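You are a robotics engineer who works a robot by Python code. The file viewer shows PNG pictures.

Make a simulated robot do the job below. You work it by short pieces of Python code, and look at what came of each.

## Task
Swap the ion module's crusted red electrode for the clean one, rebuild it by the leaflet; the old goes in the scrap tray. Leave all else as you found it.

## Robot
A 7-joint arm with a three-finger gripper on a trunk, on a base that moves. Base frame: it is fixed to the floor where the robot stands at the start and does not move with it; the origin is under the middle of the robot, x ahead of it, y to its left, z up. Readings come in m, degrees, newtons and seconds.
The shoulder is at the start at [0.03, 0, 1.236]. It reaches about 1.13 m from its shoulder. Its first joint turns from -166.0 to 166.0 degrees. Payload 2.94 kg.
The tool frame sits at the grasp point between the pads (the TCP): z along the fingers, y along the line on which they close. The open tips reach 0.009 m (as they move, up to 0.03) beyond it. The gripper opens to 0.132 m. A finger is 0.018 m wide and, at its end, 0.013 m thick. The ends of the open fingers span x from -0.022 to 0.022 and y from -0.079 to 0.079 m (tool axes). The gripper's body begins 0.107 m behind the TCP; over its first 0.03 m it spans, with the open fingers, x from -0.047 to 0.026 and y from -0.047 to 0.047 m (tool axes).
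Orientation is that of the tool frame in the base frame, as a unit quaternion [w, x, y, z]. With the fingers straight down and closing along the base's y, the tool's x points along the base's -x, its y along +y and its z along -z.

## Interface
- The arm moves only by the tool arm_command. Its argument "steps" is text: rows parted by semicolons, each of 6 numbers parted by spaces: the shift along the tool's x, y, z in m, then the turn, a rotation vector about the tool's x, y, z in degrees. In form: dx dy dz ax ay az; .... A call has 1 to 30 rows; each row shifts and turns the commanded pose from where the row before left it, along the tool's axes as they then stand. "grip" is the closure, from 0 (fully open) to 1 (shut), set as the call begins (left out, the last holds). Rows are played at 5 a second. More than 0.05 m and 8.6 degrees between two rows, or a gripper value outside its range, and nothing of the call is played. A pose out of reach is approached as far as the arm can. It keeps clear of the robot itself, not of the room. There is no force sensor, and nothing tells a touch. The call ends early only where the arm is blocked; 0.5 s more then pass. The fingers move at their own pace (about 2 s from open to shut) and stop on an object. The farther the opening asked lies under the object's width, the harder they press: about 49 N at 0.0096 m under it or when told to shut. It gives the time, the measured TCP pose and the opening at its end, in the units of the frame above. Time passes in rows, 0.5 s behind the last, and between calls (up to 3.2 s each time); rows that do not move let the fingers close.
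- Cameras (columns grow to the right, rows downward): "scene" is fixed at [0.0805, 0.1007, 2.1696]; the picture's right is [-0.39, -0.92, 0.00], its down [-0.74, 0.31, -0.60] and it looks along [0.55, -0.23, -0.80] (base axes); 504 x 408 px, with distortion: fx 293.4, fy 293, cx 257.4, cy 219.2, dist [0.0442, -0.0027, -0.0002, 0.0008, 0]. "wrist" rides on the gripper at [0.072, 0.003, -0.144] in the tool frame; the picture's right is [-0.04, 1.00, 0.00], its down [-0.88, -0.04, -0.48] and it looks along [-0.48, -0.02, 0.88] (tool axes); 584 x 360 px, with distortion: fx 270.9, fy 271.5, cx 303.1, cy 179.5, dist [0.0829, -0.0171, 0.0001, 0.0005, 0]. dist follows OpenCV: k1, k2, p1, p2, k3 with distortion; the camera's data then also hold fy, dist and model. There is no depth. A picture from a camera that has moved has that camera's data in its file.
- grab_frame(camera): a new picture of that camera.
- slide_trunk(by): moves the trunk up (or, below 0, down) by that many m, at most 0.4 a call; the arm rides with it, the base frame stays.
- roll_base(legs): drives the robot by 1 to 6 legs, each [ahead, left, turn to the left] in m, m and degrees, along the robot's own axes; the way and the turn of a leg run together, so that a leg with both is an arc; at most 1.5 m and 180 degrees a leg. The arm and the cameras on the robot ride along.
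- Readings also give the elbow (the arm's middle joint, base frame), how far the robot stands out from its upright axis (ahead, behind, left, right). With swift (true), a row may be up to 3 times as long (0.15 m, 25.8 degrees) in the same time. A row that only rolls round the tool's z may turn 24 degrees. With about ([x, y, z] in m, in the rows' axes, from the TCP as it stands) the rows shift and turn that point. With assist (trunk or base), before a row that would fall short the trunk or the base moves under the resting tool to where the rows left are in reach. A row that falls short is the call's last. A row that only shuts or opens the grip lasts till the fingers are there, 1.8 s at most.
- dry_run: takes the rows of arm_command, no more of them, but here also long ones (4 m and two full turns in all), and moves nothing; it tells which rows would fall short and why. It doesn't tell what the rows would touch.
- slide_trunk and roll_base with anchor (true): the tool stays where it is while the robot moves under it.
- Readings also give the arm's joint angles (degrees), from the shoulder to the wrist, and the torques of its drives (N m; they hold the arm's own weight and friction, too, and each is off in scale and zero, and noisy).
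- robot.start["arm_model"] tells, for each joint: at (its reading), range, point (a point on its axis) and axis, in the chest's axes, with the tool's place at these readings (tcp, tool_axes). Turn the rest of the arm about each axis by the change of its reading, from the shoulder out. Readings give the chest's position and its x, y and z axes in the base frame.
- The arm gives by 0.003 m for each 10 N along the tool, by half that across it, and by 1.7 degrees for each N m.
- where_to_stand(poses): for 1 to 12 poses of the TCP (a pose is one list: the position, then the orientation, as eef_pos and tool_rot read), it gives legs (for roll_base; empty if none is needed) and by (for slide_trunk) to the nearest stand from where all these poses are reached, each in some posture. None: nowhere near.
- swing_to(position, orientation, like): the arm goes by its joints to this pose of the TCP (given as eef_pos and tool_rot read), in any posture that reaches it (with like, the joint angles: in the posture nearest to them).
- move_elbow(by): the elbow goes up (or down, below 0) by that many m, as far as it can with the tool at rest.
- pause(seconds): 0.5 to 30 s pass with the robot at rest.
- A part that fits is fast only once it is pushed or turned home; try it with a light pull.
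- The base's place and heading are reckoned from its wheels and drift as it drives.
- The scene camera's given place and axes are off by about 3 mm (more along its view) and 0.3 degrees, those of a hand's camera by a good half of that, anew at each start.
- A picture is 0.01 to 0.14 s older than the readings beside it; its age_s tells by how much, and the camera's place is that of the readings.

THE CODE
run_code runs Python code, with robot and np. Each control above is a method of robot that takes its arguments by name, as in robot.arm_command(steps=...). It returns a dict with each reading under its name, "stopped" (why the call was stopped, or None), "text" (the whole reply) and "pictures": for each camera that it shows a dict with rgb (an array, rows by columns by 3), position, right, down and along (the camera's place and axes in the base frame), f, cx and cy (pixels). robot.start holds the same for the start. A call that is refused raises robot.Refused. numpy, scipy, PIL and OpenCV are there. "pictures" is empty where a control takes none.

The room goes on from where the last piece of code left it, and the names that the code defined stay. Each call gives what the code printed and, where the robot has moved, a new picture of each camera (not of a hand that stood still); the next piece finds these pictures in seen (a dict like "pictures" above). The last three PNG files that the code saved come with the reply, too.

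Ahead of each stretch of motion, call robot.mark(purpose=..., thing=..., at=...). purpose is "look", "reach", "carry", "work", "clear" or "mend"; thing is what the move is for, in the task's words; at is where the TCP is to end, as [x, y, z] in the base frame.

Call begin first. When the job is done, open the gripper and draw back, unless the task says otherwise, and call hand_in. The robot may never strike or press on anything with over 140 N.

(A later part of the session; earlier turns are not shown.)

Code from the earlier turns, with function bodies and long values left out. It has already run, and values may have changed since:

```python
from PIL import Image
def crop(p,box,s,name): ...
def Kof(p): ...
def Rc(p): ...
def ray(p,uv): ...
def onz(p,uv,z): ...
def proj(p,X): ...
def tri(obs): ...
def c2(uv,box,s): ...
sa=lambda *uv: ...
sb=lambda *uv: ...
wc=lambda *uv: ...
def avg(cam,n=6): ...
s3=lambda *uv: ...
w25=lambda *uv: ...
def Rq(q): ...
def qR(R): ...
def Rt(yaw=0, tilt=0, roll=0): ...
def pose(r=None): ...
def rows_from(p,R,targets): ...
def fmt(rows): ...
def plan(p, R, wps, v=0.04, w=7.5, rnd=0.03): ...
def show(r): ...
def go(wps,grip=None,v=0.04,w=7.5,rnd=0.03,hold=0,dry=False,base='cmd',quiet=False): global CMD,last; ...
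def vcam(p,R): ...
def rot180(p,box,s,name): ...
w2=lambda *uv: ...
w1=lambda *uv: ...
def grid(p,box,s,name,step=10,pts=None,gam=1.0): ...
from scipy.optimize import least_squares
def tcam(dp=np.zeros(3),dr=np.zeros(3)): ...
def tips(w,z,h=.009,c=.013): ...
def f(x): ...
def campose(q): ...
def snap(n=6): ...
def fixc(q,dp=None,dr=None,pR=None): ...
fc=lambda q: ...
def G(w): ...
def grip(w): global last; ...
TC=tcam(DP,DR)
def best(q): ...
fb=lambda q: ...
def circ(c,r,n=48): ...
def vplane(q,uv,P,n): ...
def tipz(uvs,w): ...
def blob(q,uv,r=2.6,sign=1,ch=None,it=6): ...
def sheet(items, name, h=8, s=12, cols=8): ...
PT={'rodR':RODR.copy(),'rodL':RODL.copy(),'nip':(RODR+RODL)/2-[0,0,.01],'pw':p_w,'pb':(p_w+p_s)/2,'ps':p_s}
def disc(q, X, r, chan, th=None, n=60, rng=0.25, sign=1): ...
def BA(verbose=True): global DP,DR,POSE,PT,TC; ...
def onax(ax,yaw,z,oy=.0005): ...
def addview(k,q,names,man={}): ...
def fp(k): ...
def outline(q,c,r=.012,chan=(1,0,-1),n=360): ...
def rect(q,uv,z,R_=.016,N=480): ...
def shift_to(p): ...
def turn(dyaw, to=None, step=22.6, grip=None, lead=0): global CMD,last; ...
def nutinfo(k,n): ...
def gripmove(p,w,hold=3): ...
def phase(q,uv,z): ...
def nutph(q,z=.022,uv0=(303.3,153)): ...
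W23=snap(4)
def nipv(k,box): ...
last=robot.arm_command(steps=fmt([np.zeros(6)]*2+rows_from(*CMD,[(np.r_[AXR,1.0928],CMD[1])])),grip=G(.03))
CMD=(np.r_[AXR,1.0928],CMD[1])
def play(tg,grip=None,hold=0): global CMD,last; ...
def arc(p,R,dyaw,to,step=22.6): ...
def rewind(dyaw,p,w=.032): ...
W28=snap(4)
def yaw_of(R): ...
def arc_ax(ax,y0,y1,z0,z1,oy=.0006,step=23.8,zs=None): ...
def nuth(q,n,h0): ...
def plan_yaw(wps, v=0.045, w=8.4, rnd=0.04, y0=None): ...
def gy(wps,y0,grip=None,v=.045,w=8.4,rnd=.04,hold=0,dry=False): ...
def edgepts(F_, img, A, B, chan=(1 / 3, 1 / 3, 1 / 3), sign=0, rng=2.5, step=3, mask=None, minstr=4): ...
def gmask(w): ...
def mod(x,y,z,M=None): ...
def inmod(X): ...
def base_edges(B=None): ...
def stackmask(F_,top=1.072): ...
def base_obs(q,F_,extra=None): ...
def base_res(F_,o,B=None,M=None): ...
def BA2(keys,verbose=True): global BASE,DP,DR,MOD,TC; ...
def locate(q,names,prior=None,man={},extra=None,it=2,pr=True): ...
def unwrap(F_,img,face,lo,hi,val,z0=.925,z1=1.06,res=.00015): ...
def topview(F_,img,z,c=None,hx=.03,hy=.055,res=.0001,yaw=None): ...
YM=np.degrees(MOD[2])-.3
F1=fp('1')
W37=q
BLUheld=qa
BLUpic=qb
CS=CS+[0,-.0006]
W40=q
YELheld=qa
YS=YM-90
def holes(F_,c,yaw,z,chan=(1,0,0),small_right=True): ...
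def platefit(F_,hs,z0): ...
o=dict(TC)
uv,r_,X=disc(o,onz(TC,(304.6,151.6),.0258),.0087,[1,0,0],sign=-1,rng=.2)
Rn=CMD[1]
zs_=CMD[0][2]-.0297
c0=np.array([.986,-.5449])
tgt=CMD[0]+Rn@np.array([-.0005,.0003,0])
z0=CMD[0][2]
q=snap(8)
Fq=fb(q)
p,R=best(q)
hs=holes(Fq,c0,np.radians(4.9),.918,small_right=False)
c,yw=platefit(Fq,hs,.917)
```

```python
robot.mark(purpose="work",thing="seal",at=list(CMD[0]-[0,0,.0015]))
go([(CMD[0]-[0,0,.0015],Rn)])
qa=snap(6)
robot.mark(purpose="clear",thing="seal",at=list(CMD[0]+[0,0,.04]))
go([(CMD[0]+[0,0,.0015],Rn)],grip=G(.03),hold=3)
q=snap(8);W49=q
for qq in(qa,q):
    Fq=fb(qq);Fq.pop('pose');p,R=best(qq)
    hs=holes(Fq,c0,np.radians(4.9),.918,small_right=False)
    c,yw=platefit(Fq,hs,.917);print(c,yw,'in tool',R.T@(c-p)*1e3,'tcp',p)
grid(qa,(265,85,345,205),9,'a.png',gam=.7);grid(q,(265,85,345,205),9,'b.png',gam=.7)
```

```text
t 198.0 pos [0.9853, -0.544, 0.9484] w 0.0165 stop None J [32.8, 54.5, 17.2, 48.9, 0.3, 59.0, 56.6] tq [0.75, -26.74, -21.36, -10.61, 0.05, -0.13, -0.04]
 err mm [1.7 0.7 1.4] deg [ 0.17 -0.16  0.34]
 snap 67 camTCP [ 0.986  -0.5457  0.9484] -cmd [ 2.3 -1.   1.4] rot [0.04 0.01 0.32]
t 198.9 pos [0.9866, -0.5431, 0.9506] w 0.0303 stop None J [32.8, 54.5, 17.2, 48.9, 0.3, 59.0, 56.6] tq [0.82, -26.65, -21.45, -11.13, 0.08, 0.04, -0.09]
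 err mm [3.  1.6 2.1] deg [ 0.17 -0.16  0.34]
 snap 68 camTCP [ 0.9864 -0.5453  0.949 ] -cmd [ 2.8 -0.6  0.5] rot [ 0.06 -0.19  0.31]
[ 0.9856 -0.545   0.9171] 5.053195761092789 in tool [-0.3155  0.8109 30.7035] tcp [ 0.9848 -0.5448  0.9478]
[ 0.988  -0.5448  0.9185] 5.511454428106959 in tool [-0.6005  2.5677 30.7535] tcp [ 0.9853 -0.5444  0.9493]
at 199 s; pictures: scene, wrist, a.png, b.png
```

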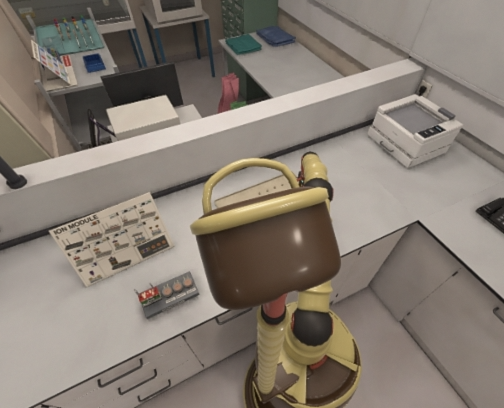

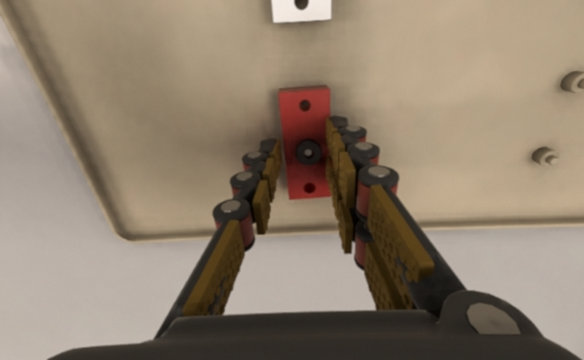

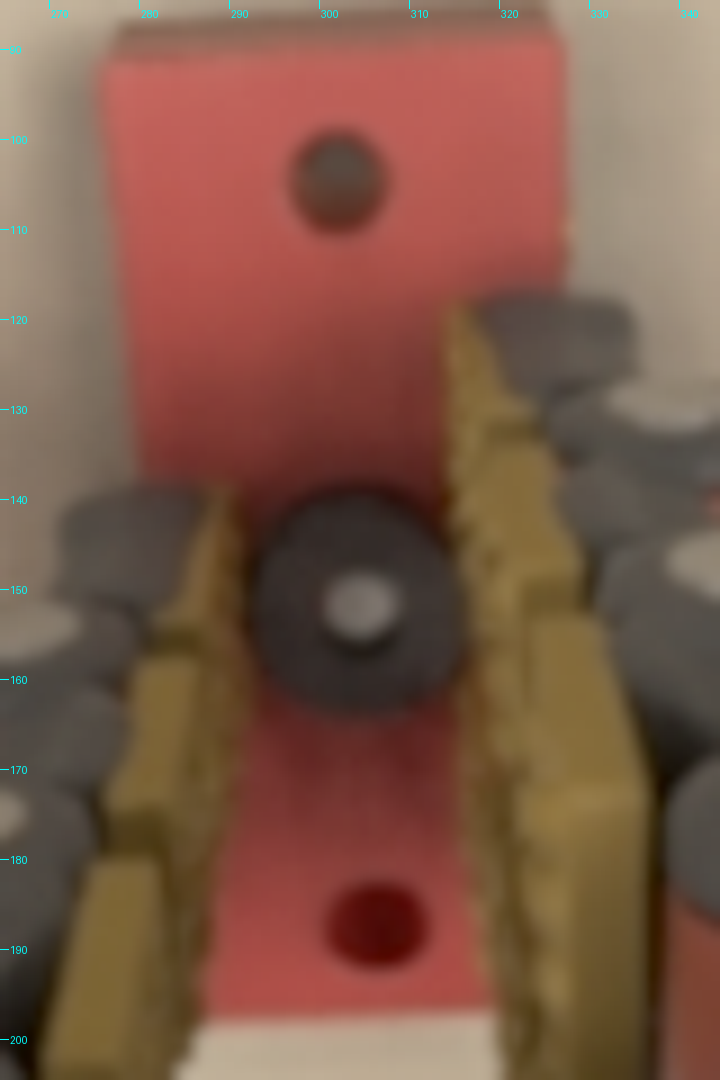

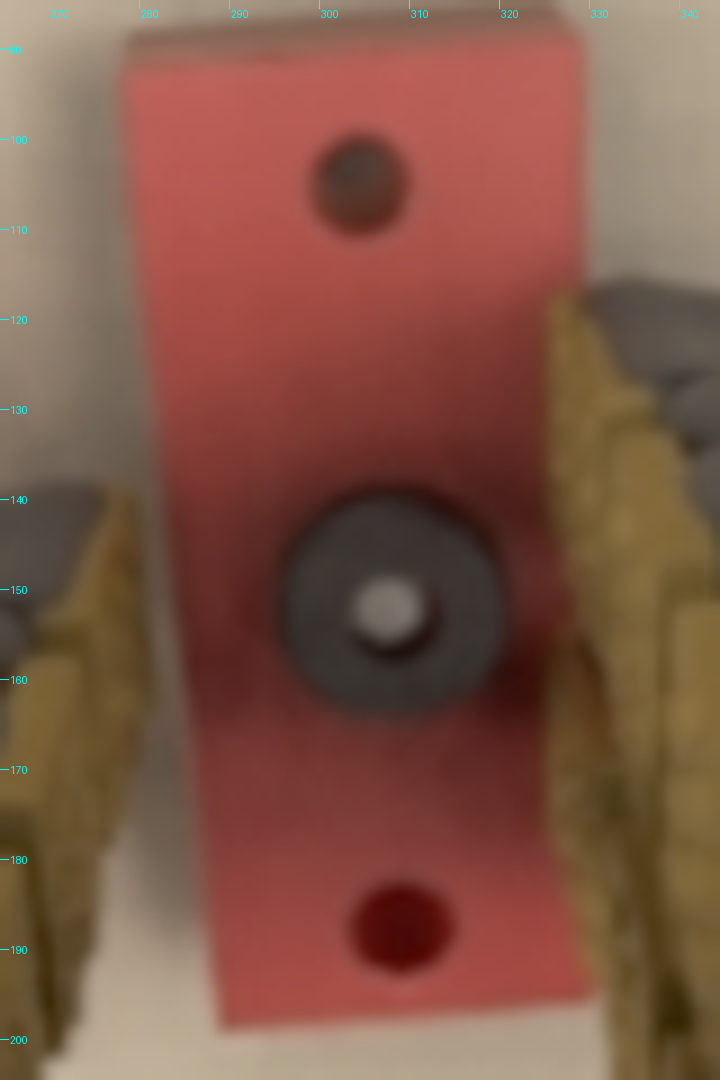

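```python
ZR=1.0086
robot.mark(purpose="reach",thing="crusted red electrode",at=[*CS,ZR])
p=CMD[0]
wp=[(p+[0,0,.04],Rt(YS),.02),([.79,.08,1.115],Rt(YM-15)),([CS[0]+.003,CS[1]-.015,1.125],Rt(YM)),([*CS,1.095],Rt(YM),.025),([*CS,ZR+.008],Rt(YM),.025),([*CS,ZR],Rt(YM),.008)]
go(wp,grip=G(.091),v=.046,rnd=.03)
q=snap(6);W50=q;locate(q,['pb','pw'])
p,R=q['true'];print('centre in tool',R.T@(mod(0,0,.9945)-p)*1e3,'yaw',yaw_of(R))
grid(q,(190,90,430,260),6,'b.png',gam=.8);Image.fromarray(topview(q['F'],q['rgb'],.9945,hx=.024)).save('c.png')
```

```text
t 205.7 pos [0.7217, 0.3313, 1.0096] w 0.0913 stop None J [-44.8, 28.0, 28.0, 75.3, 0.0, 48.2, 44.4] tq [0.25, -23.25, -20.45, -10.41, 0.15, 0.14, 0.0]
 err mm [-2.1  0.4  1. ] deg [ 0.12 -0.22  0.37]
 snap 69 camTCP [0.7213 0.3288 1.0099] -cmd [-2.5 -2.1  1.3] rot [ 0.13 -0.15  0.23]
  true [0.7211 0.3304 1.009 ] -cmd [-2.7 -0.5  0.4] [ 0.   -0.09  0.27] {'pb': [0.1, 0.1], 'pw': [0.2, -0.3]} 16 0.13
centre in tool [-1.6228  0.5666 14.5505] yaw 4.711251019115221
at 206 s; pictures: scene, wrist, b.png, c.png
```

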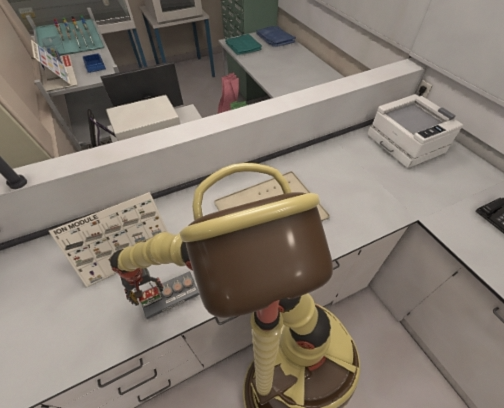

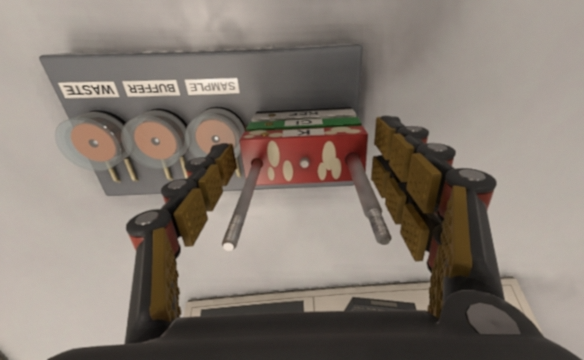

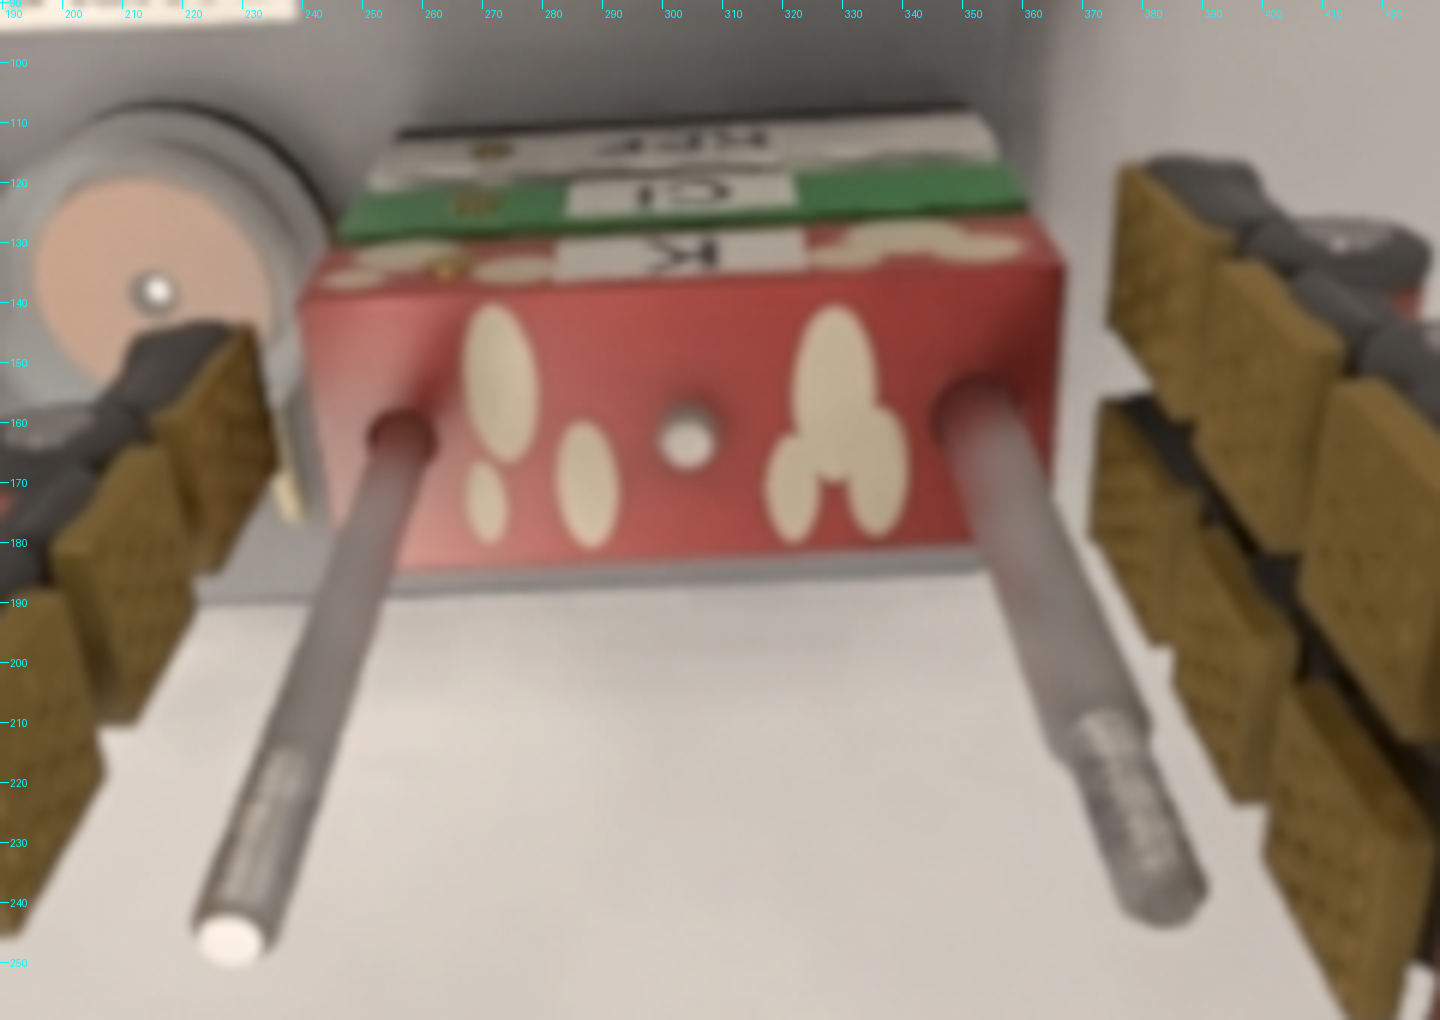

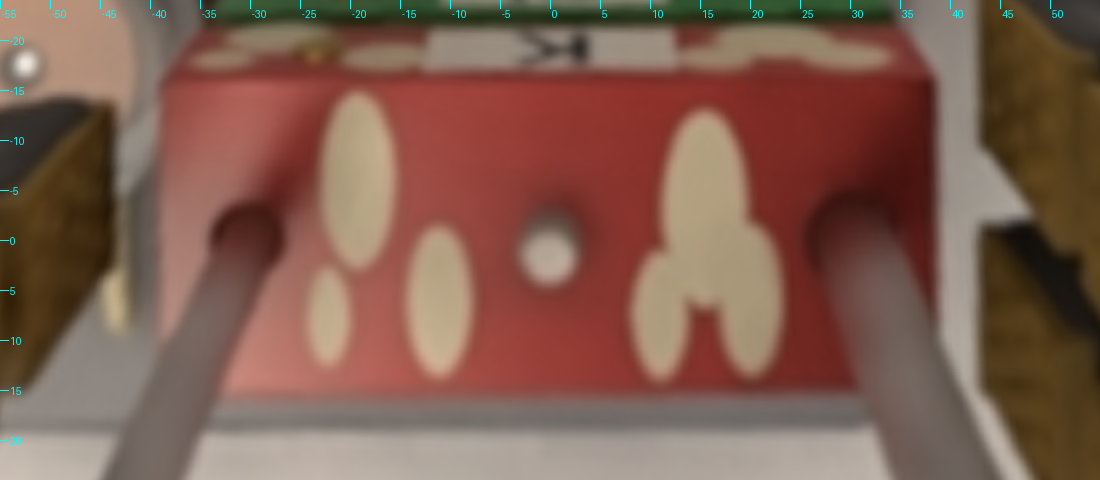

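```python
grip(.072)
robot.mark(purpose="work",thing="crusted red electrode",at=[*CS,1.11])
go([([*CS,ZR+.008],Rt(YM),.003)])
q=snap(6);W51=q;locate(q,['pb','pw'])
grid(q,(190,90,430,200),6,'a.png',gam=.8)
grid(W28,(440,190,584,300),9,'b.png');grid(W23,(0,145,130,280),8,'c.png')
```

```text
t 206.6 pos [0.7217, 0.3315, 1.0092] w 0.0778 stop None J [-44.8, 28.9, 26.1, 76.6, 0.1, 48.0, 44.3] tq [1.03, -23.73, -20.26, -10.47, 0.01, 0.26, -0.07]
t 207.6 pos [0.7232, 0.3319, 1.0181] w 0.0778 stop None J [-44.7, 28.4, 25.9, 76.7, 0.1, 48.6, 44.2] tq [0.49, -23.86, -20.6, -9.88, -0.25, 0.65, -0.05]
 err mm [-0.6  1.   1.5] deg [0.11 0.   0.15]
 snap 70 camTCP [0.722  0.3319 1.0174] -cmd [-1.7  1.   0.8] rot [ 0.2  -0.13  0.32]
  true [0.7217 0.3308 1.0169] -cmd [-2.1 -0.2  0.3] [ 0.06 -0.04  0.22] {'pb': [0.0, -0.0], 'pw': [0.2, -0.2]} 19 0.15
at 208 s; pictures: scene, wrist, a.png, b.png, c.png
```

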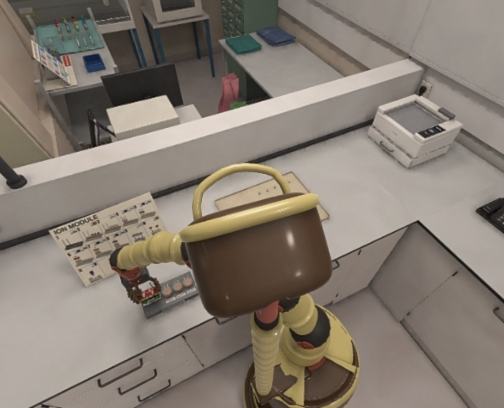

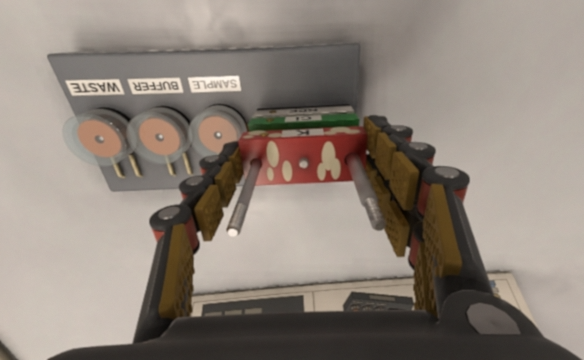

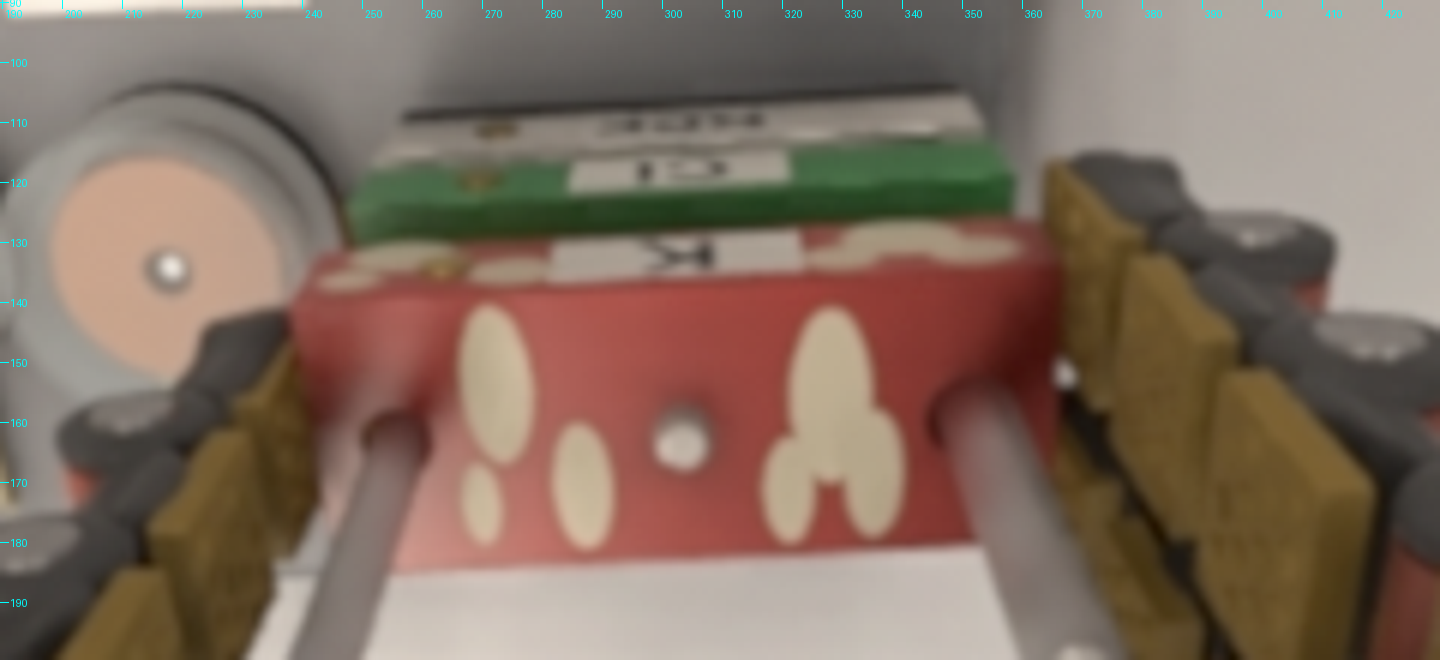

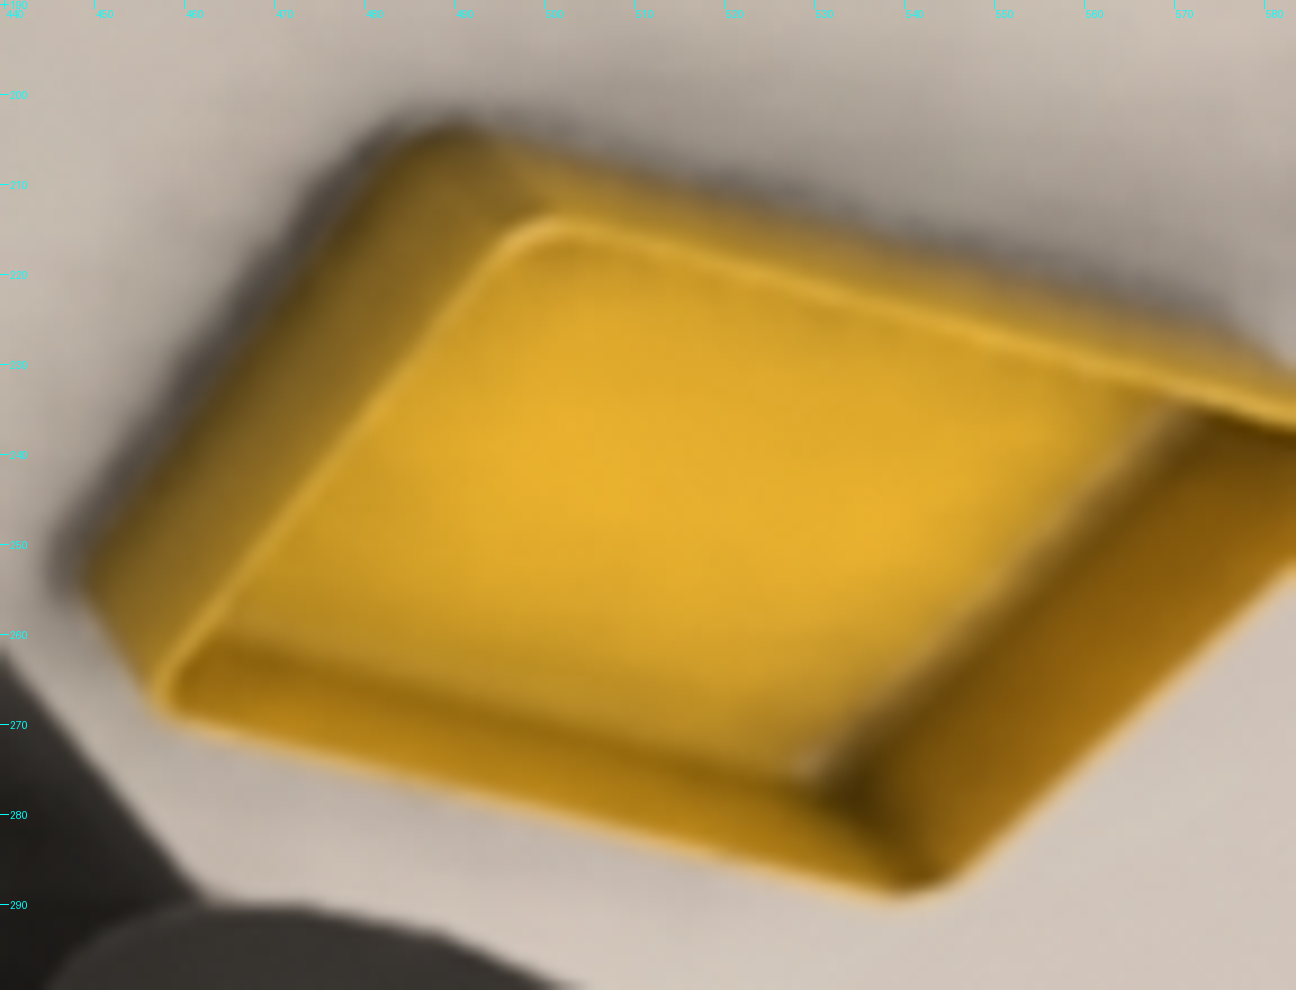

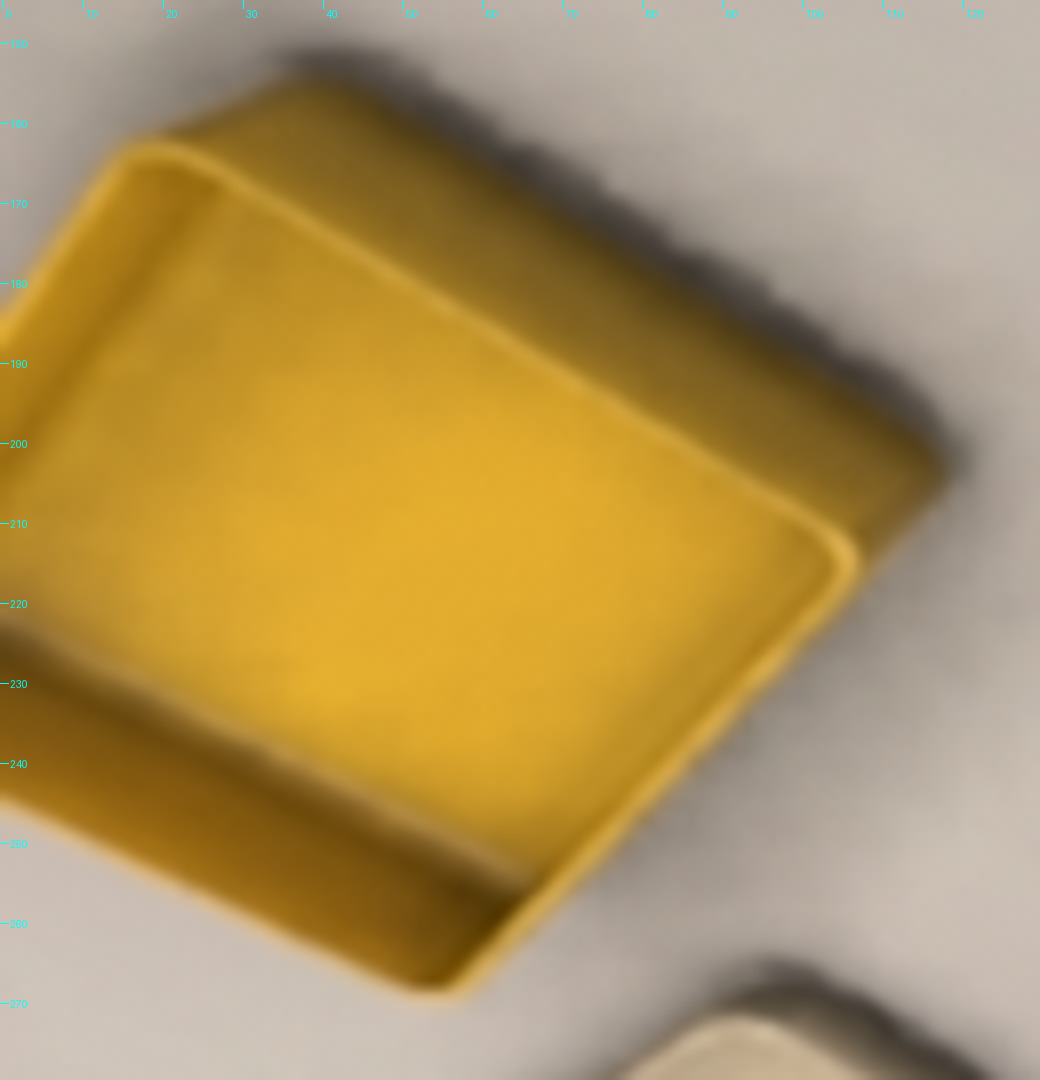

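```python
F28,F23=fp('28'),fp('23')
A=tri([(F28,(498.5,212.5)),(F23,(106.5,214.3)),(F1,(273,56))]);B=tri([(F28,(454.5,269)),(F23,(17,160))]);D=tri([(F23,(53.5,270.5)),(F1,(177.5,77.5))]);print(A,B,D)
zt=np.mean([A[0][2],B[0][2],D[0][2]]);C=onz(F28,(542,291),zt);print(C)
A,B,D=[onz(F23,uv,zt) for uv in[(106.5,214.3),(17,160),(53.5,270.5)]];print(A,B,D,np.linalg.norm(A-B),np.linalg.norm(A-D),np.degrees(np.arctan2(-(A-D)[0],(A-D)[1])),(B+D)/2)
TRAY=(A+B+C+D)/4;print(TRAY)
for nm,uv in(('outer bottom',(78,179.5)),('inner floor',(34,240))):
    P=A if nm[0]=='o' else D;n=(A-D)/np.linalg.norm(A-D);print(nm,vplane(F23,uv,P,n))
Image.fromarray(topview(F23,W23['rgb'],zt,c=TRAY[:2],hx=.07,hy=.09,res=.00015,yaw=np.radians(14))).save('a.png')
```

```text
(array([ 0.7232, -0.0011,  0.9263]), [array([-0.5,  1.2]), array([ 0.6, -0.8]), array([-0.2,  1.5])]) (array([ 0.6195, -0.0225,  0.9286]), [array([-0.2, -0.2]), array([-0.3,  0.2])]) (array([ 0.7559, -0.144 ,  0.9269]), [array([-0.1, -0.1]), array([0. , 0.1])])
[ 0.6516 -0.1679  0.9272]
[ 0.7235 -0.0016  0.9272] [ 0.6193 -0.0235  0.9272] [ 0.756  -0.1434  0.9272] 0.10646352393577192 0.14545055543818503 12.899334814375546 [ 0.6877 -0.0835  0.9272]
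[ 0.6876 -0.0841  0.9272]
outer bottom [ 0.6706 -0.0138  0.9031]
inner floor [ 0.7086 -0.1543  0.9006]
at 208 s; pictures: a.png
```

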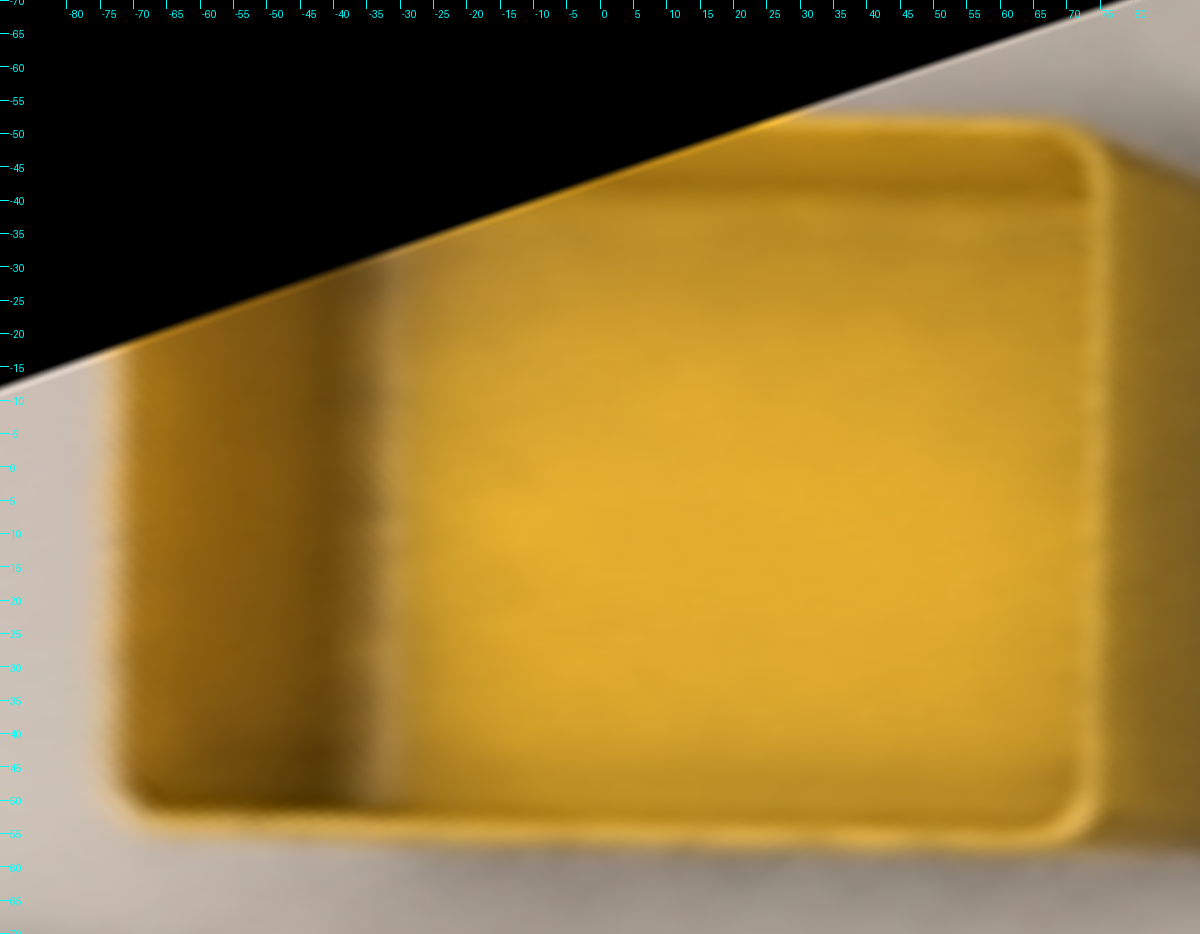

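```python
TP=np.array([.6875,-.083,.9318]);RT_=Rt(12.7)
robot.mark(purpose="carry",thing="crusted red electrode",at=list(TP))
wp=[([*CS,1.108],Rt(YM),.018),([CS[0],CS[1],1.122],Rt(YM),.02),([.71,.20,1.122],Rt(7)),(TP+[0,.02,.075],RT_),(TP+[0,0,.035],RT_,.025),(TP+[0,0,.008],RT_,.018),(TP,RT_,.006)]
go(wp,v=.046,rnd=.03,dry=True)
go(wp,v=.046,rnd=.03)
qa=snap(6)
crop(qa,(0,0,584,360),2.5,'a.png')
```

```text
20 every row is in reach
t 212.0 pos [0.6873, -0.0831, 0.9319] w 0.0778 stop None J [-7.8, 5.7, 43.8, 110.1, -0.3, 20.0, -0.3] tq [0.13, -14.79, -15.25, -6.47, 0.1, 0.1, -0.08]
 err mm [-0.2 -0.1  0.1] deg [-0.23 -0.03 -0.07]
 snap 71 camTCP [ 0.6876 -0.0841  0.9315] -cmd [ 0.1 -1.1 -0.3] rot [-0.14 -0.15  0.03]
at 212 s; pictures: scene, wrist, a.png
```

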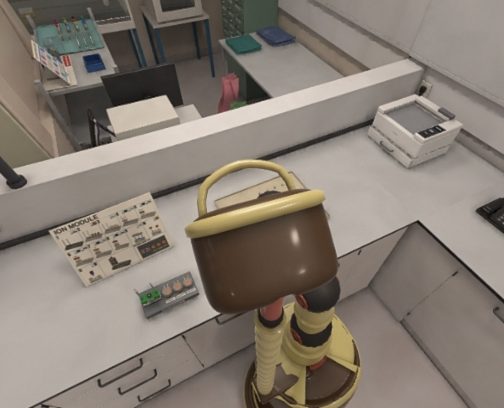

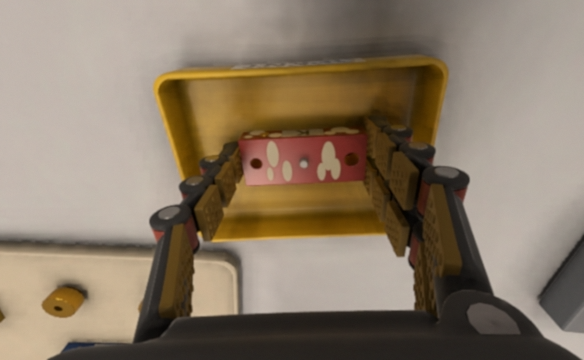

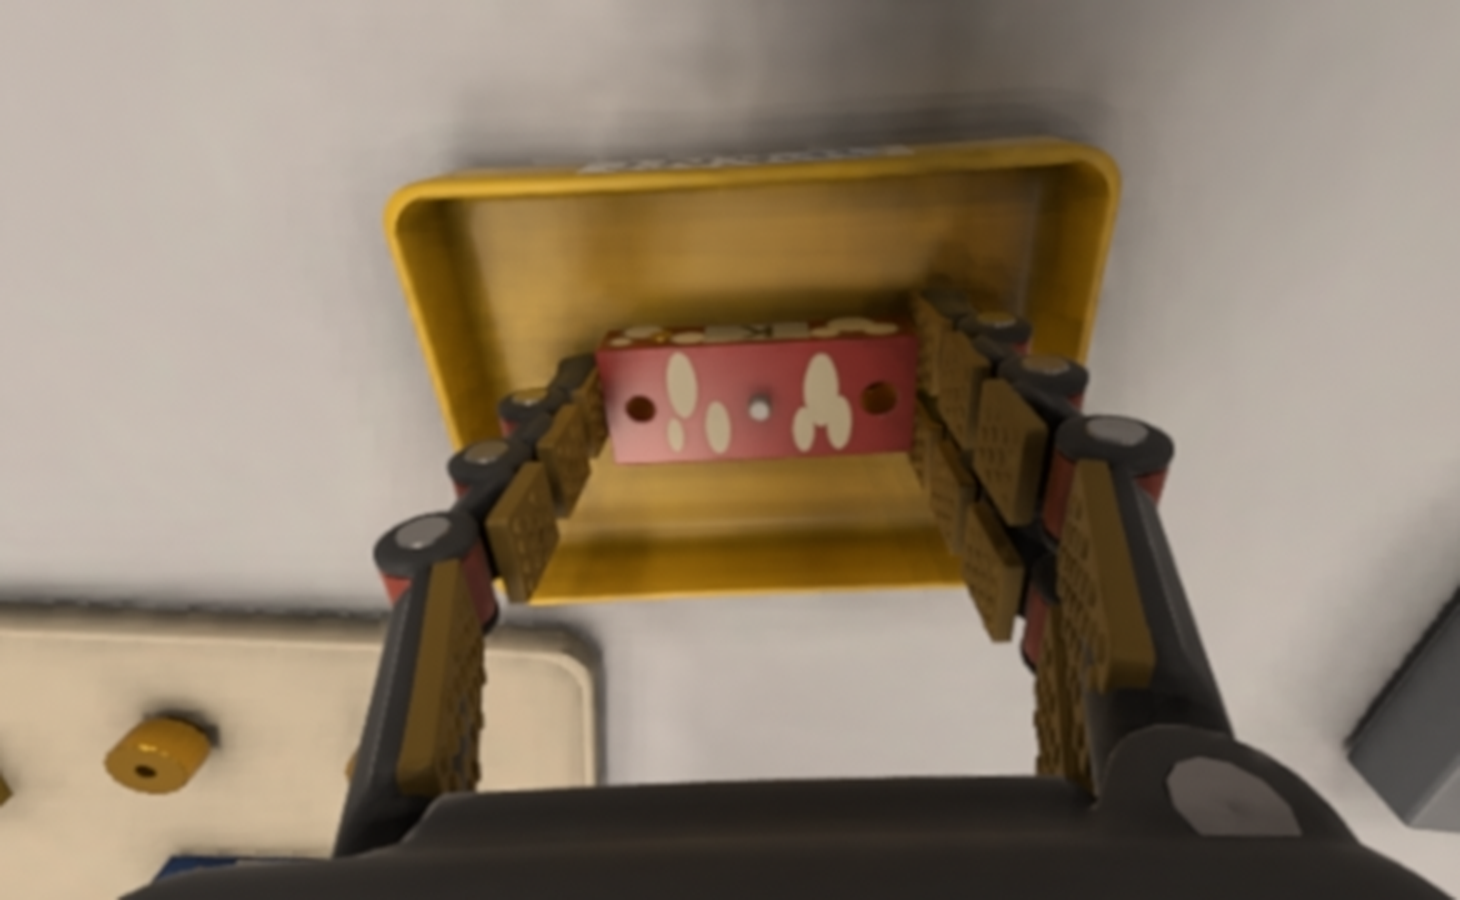

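```python
robot.mark(purpose="clear",thing="crusted red electrode",at=list(TP+[0,0,.06]))
grip(.089)
qb=snap(4);grid(qb,(190,100,430,200),6,'b.png',gam=.9)
YN=5.5-180-.2;NP=np.array([.9858,-.5445,.9315])
robot.mark(purpose="reach",thing="clean red electrode",at=list(NP))
wp=[(TP+[0,0,.06],12.7,.03),([.80,-.25,1.03],-60),([.975,-.52,1.01],-168),(NP+[0,0,.03],YN,.025)]
gy(wp,12.7,dry=True)
gy(wp,12.7,rnd=.03)
q=snap(8);W52=q
Fq=fb(q);Fq.pop('pose');p,R=best(q)
hs=holes(Fq,np.array([.988,-.5448]),np.radians(5.5),.918,small_right=False);print(hs)
c,yw=platefit(Fq,hs,.917);print(c,yw,'in tool',R.T@(c-p)*1e3,'tcp',p,yaw_of(R))
grid(q,(190,90,430,200),6,'a.png',gam=.8)
```

```text
t 212.9 pos [0.687, -0.0836, 0.9316] w 0.0888 stop None J [-7.7, 5.7, 43.9, 110.2, 0.2, 19.8, -1.3] tq [0.68, -14.68, -15.16, -6.51, 0.15, 0.2, -0.08]
 snap 72 camTCP [ 0.6874 -0.0842  0.9318] -cmd [-0.1 -1.2  0. ] rot [ 0.12 -0.3   0.39]
26 every row is in reach
t 219.3 pos [0.9888, -0.5438, 0.9618] w 0.0888 stop None J [32.6, 54.4, 16.0, 49.4, 0.2, 59.6, 146.1] tq [0.34, -28.93, -22.67, -11.31, -0.1, 0.07, -0.05]
 err mm [3.  0.7 0.3] deg [ 0.13 -0.22  0.09]
 snap 73 camTCP [ 0.9893 -0.5449  0.9619] -cmd [ 3.5 -0.4  0.4] rot [-0.01 -0.22  0.18]
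[(array([344.5031, 141.5785]), np.float64(0.004391493810630606)), (array([262.0536, 145.391 ]), np.float64(0.0033192958431680865))]
[ 0.9868 -0.5444  0.9177] 5.622231851934095 in tool [-1.018  -0.1247 43.9668] tcp [ 0.9877 -0.5444  0.9617] -174.58932545038198
at 219 s; pictures: scene, wrist, b.png, a.png
```

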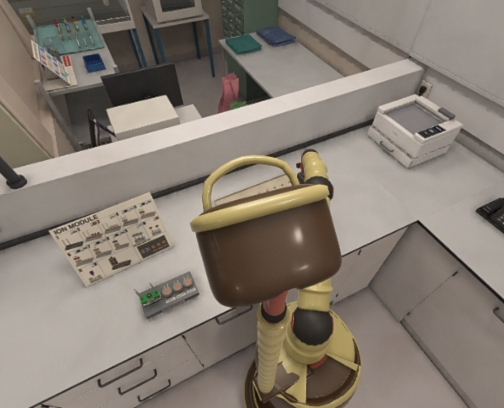

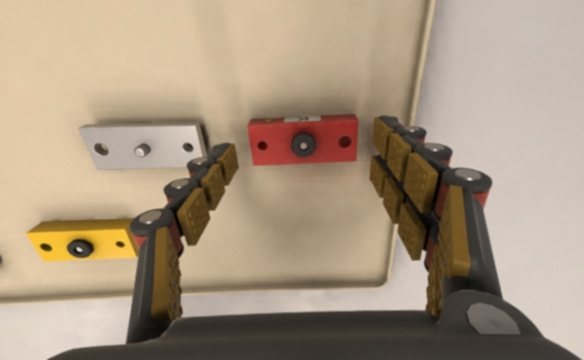

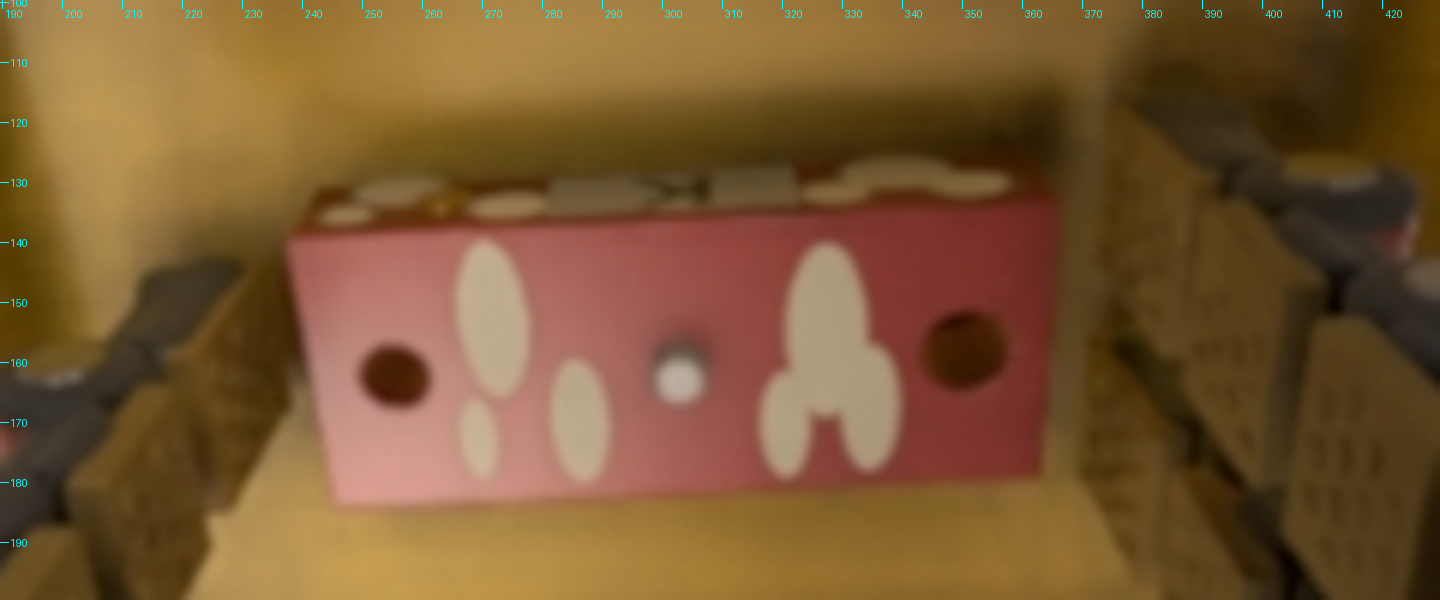

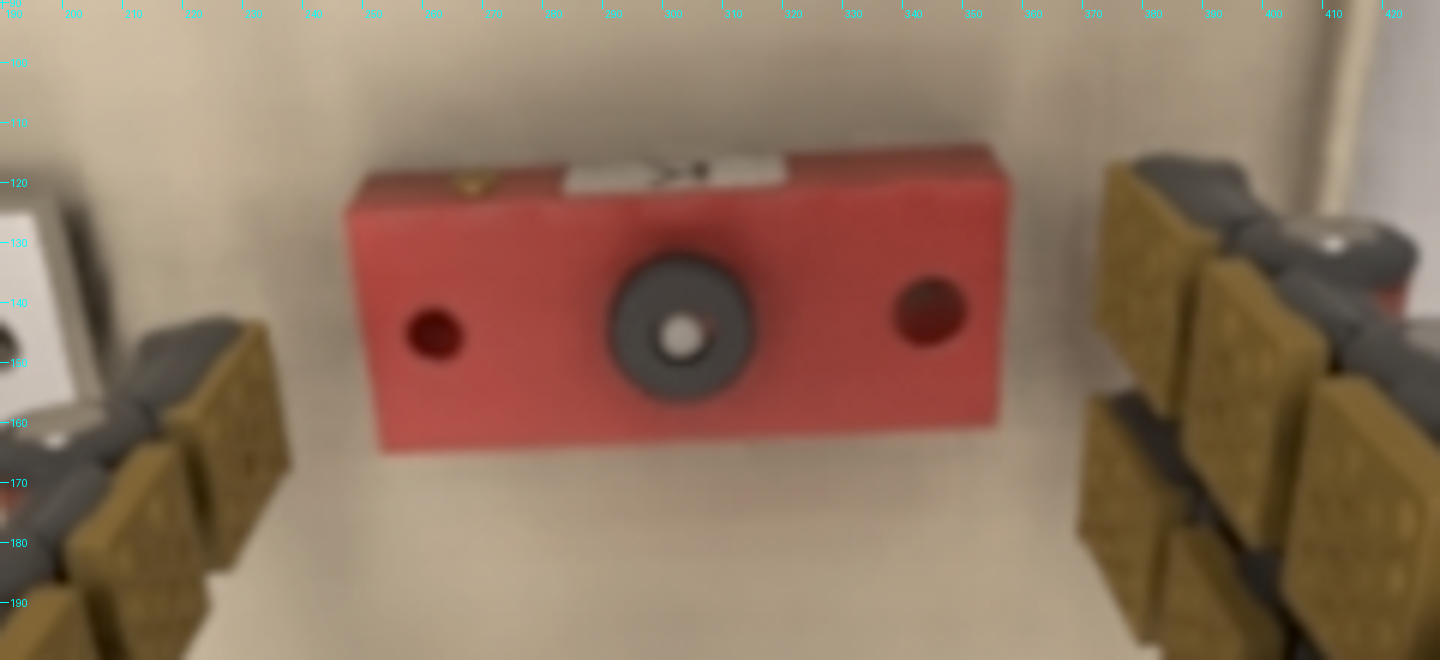

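```python
Rn=Rt(YN+.2);NP=CMD[0]+Rn@np.array([-.001,-.0001,.029])
go([(NP+[0,0,.008],Rn,.018),(NP,Rn,.008)],rnd=.003)
grip(.072)
q=snap(6);W53=q
def heldfit(q,chan=(1,0,0),z0=.015):
    o=dict(TC);o['rgb']=q['rgb'];o.pop('pose',None);hs=[]
    for sg,r0 in((-1,.0035),(1,.0044)):
        uv,r_,X=disc(o,[0,sg*.03,z0],r0,chan,sign=-1,rng=.5);hs.append((uv,r_))
    z=least_squares(lambda z:np.linalg.norm(onz(o,hs[0][0],z[0])-onz(o,hs[1][0],z[0]))-.06,[z0],x_scale=1e-3).x[0]
    a,b=onz(o,hs[0][0],z),onz(o,hs[1][0],z);print('  held holes',hs[0][0],hs[1][0],a*1e3,b*1e3,'dia',round(hs[0][1]*2e3,1),round(hs[1][1]*2e3,1));return a,b
heldfit(q)
print('ref yellow');heldfit(YELheld,(1/3,1/3,1/3));p,R=W40['true'];print(R.T@(mod(0,-.03,1.0163)-p)*1e3,R.T@(mod(0,.03,1.0163)-p)*1e3)
print('ref blue');heldfit(BLUheld,(1/3,1/3,1/3));p,R=W37['true'];print(R.T@(mod(0,-.03,1.0383)-p)*1e3,R.T@(mod(0,.03,1.0383)-p)*1e3)
robot.mark(purpose="carry",thing="clean red electrode",at=[*CS,ZR])
wp=[(NP+[0,0,.05],YN+.2,.022),([.92,-.33,1.06],-125),([.76,.16,1.135],-18),([CS[0]+.003,CS[1]-.01,1.135],YM),([*CS,1.106],YM,.015)]
gy(wp,YN+.2,dry=True)
```

```text
t 221.0 pos [0.9873, -0.543, 0.9334] w 0.0893 stop None J [32.7, 56.3, 16.6, 48.9, 0.2, 57.8, 145.5] tq [0.16, -28.69, -22.72, -11.39, -0.12, 0.19, -0.03]
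 err mm [2.5 1.5 0.9] deg [0.11 0.01 0.46]
t 221.9 pos [0.9868, -0.5433, 0.9334] w 0.0779 stop None J [32.7, 56.4, 16.6, 48.8, 0.3, 57.9, 145.4] tq [0.23, -28.6, -22.69, -11.43, 0.04, 0.2, 0.0]
 snap 74 camTCP [ 0.9877 -0.5444  0.932 ] -cmd [ 2.9  0.1 -0.5] rot [0.26 0.02 0.44]
  held holes [255.8861 159.1668] [350.5882 155.621 ] [  0.604  -30.061   15.7162] [ 0.3319 29.9384 15.7162] dia 6.8 8.9
ref yellow
  held holes [255.9525 160.8809] [350.877  156.5601] [ -0.2088 -29.9963  14.8797] [ 0.0524 30.0031 14.8797] dia 7.0 9.1
[ -0.0521 -29.8815  15.581 ] [ 0.0391 30.1184 15.5811]
ref blue
  held holes [256.3196 160.6992] [350.3095 157.1146] [ -0.7874 -30.0754  16.4327] [-1.0061 29.9242 16.4327] dia 7.1 9.2
[ -0.6106 -30.5192  16.4139] [-0.5155 29.4807 16.4382]
27 every row is in reach
at 222 s; pictures: scene, wrist
```

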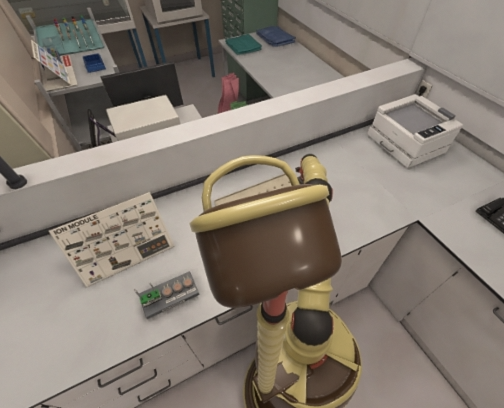

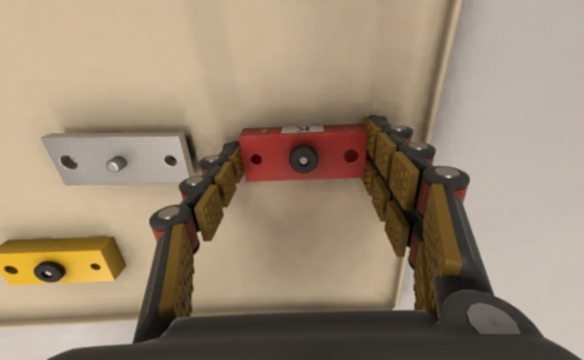

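```python
assert .076<last['width']<.080
gy(wp,YN+.2,rnd=.03)
def rodcheck(q,a,b,names=('ps','pb','pw')):
    locate(q,list(names));p,R=q['true'];zb=(a[2]+b[2])/2+.0155
    ra,rb=R.T@(PT['rodR']-p),R.T@(PT['rodL']-p)
    ea,eb=(ra-a)[:2],(rb-b)[:2]
    print('  rods-holes (tool mm)',ea*1e3,eb*1e3,'gap',round(((ra[2]+rb[2])/2-zb)*1e3,1),'yaw diff',round(np.degrees((ea[0]-eb[0])/.06),2))
    return (ea+eb)/2,np.degrees((ea[0]-eb[0])/.06)
q=snap(8);W54=q
a,b=heldfit(q);e,dy=rodcheck(q,a,b)
grid(q,(190,80,430,200),6,'a.png',gam=.8,pts=proj(q['F'],[PT['rodR'],PT['rodL']]))
```

```text
t 228.5 pos [0.7211, 0.3294, 1.1069] w 0.0779 stop None J [-44.8, 23.3, 23.4, 75.9, 0.0, 56.9, 44.4] tq [-0.39, -22.08, -21.23, -11.84, -0.02, 0.21, 0.0]
 err mm [-2.7 -1.5  0.9] deg [ 0.12 -0.11  0.15]
 snap 75 camTCP [0.7224 0.3283 1.107 ] -cmd [-1.3 -2.7  1. ] rot [ 0.04 -0.21  0.21]
  held holes [255.8332 159.3148] [350.7211 155.9302] [  0.6644 -30.0305  15.3509] [ 0.278  29.9683 15.3509] dia 6.9 8.6
  true [0.7209 0.3299 1.1091] -cmd [-2.8 -1.   3.1] [ 0.12 -0.09  0.06] {'ps': [-0.4, 0.0], 'pb': [-0.1, 0.1], 'pw': [0.1, -0.0]} 23 0.25
  rods-holes (tool mm) [-2.5306  1.0564] [-1.8911  1.0569] gap 7.5 yaw diff -0.61
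at 228 s; pictures: scene, wrist, a.png
```

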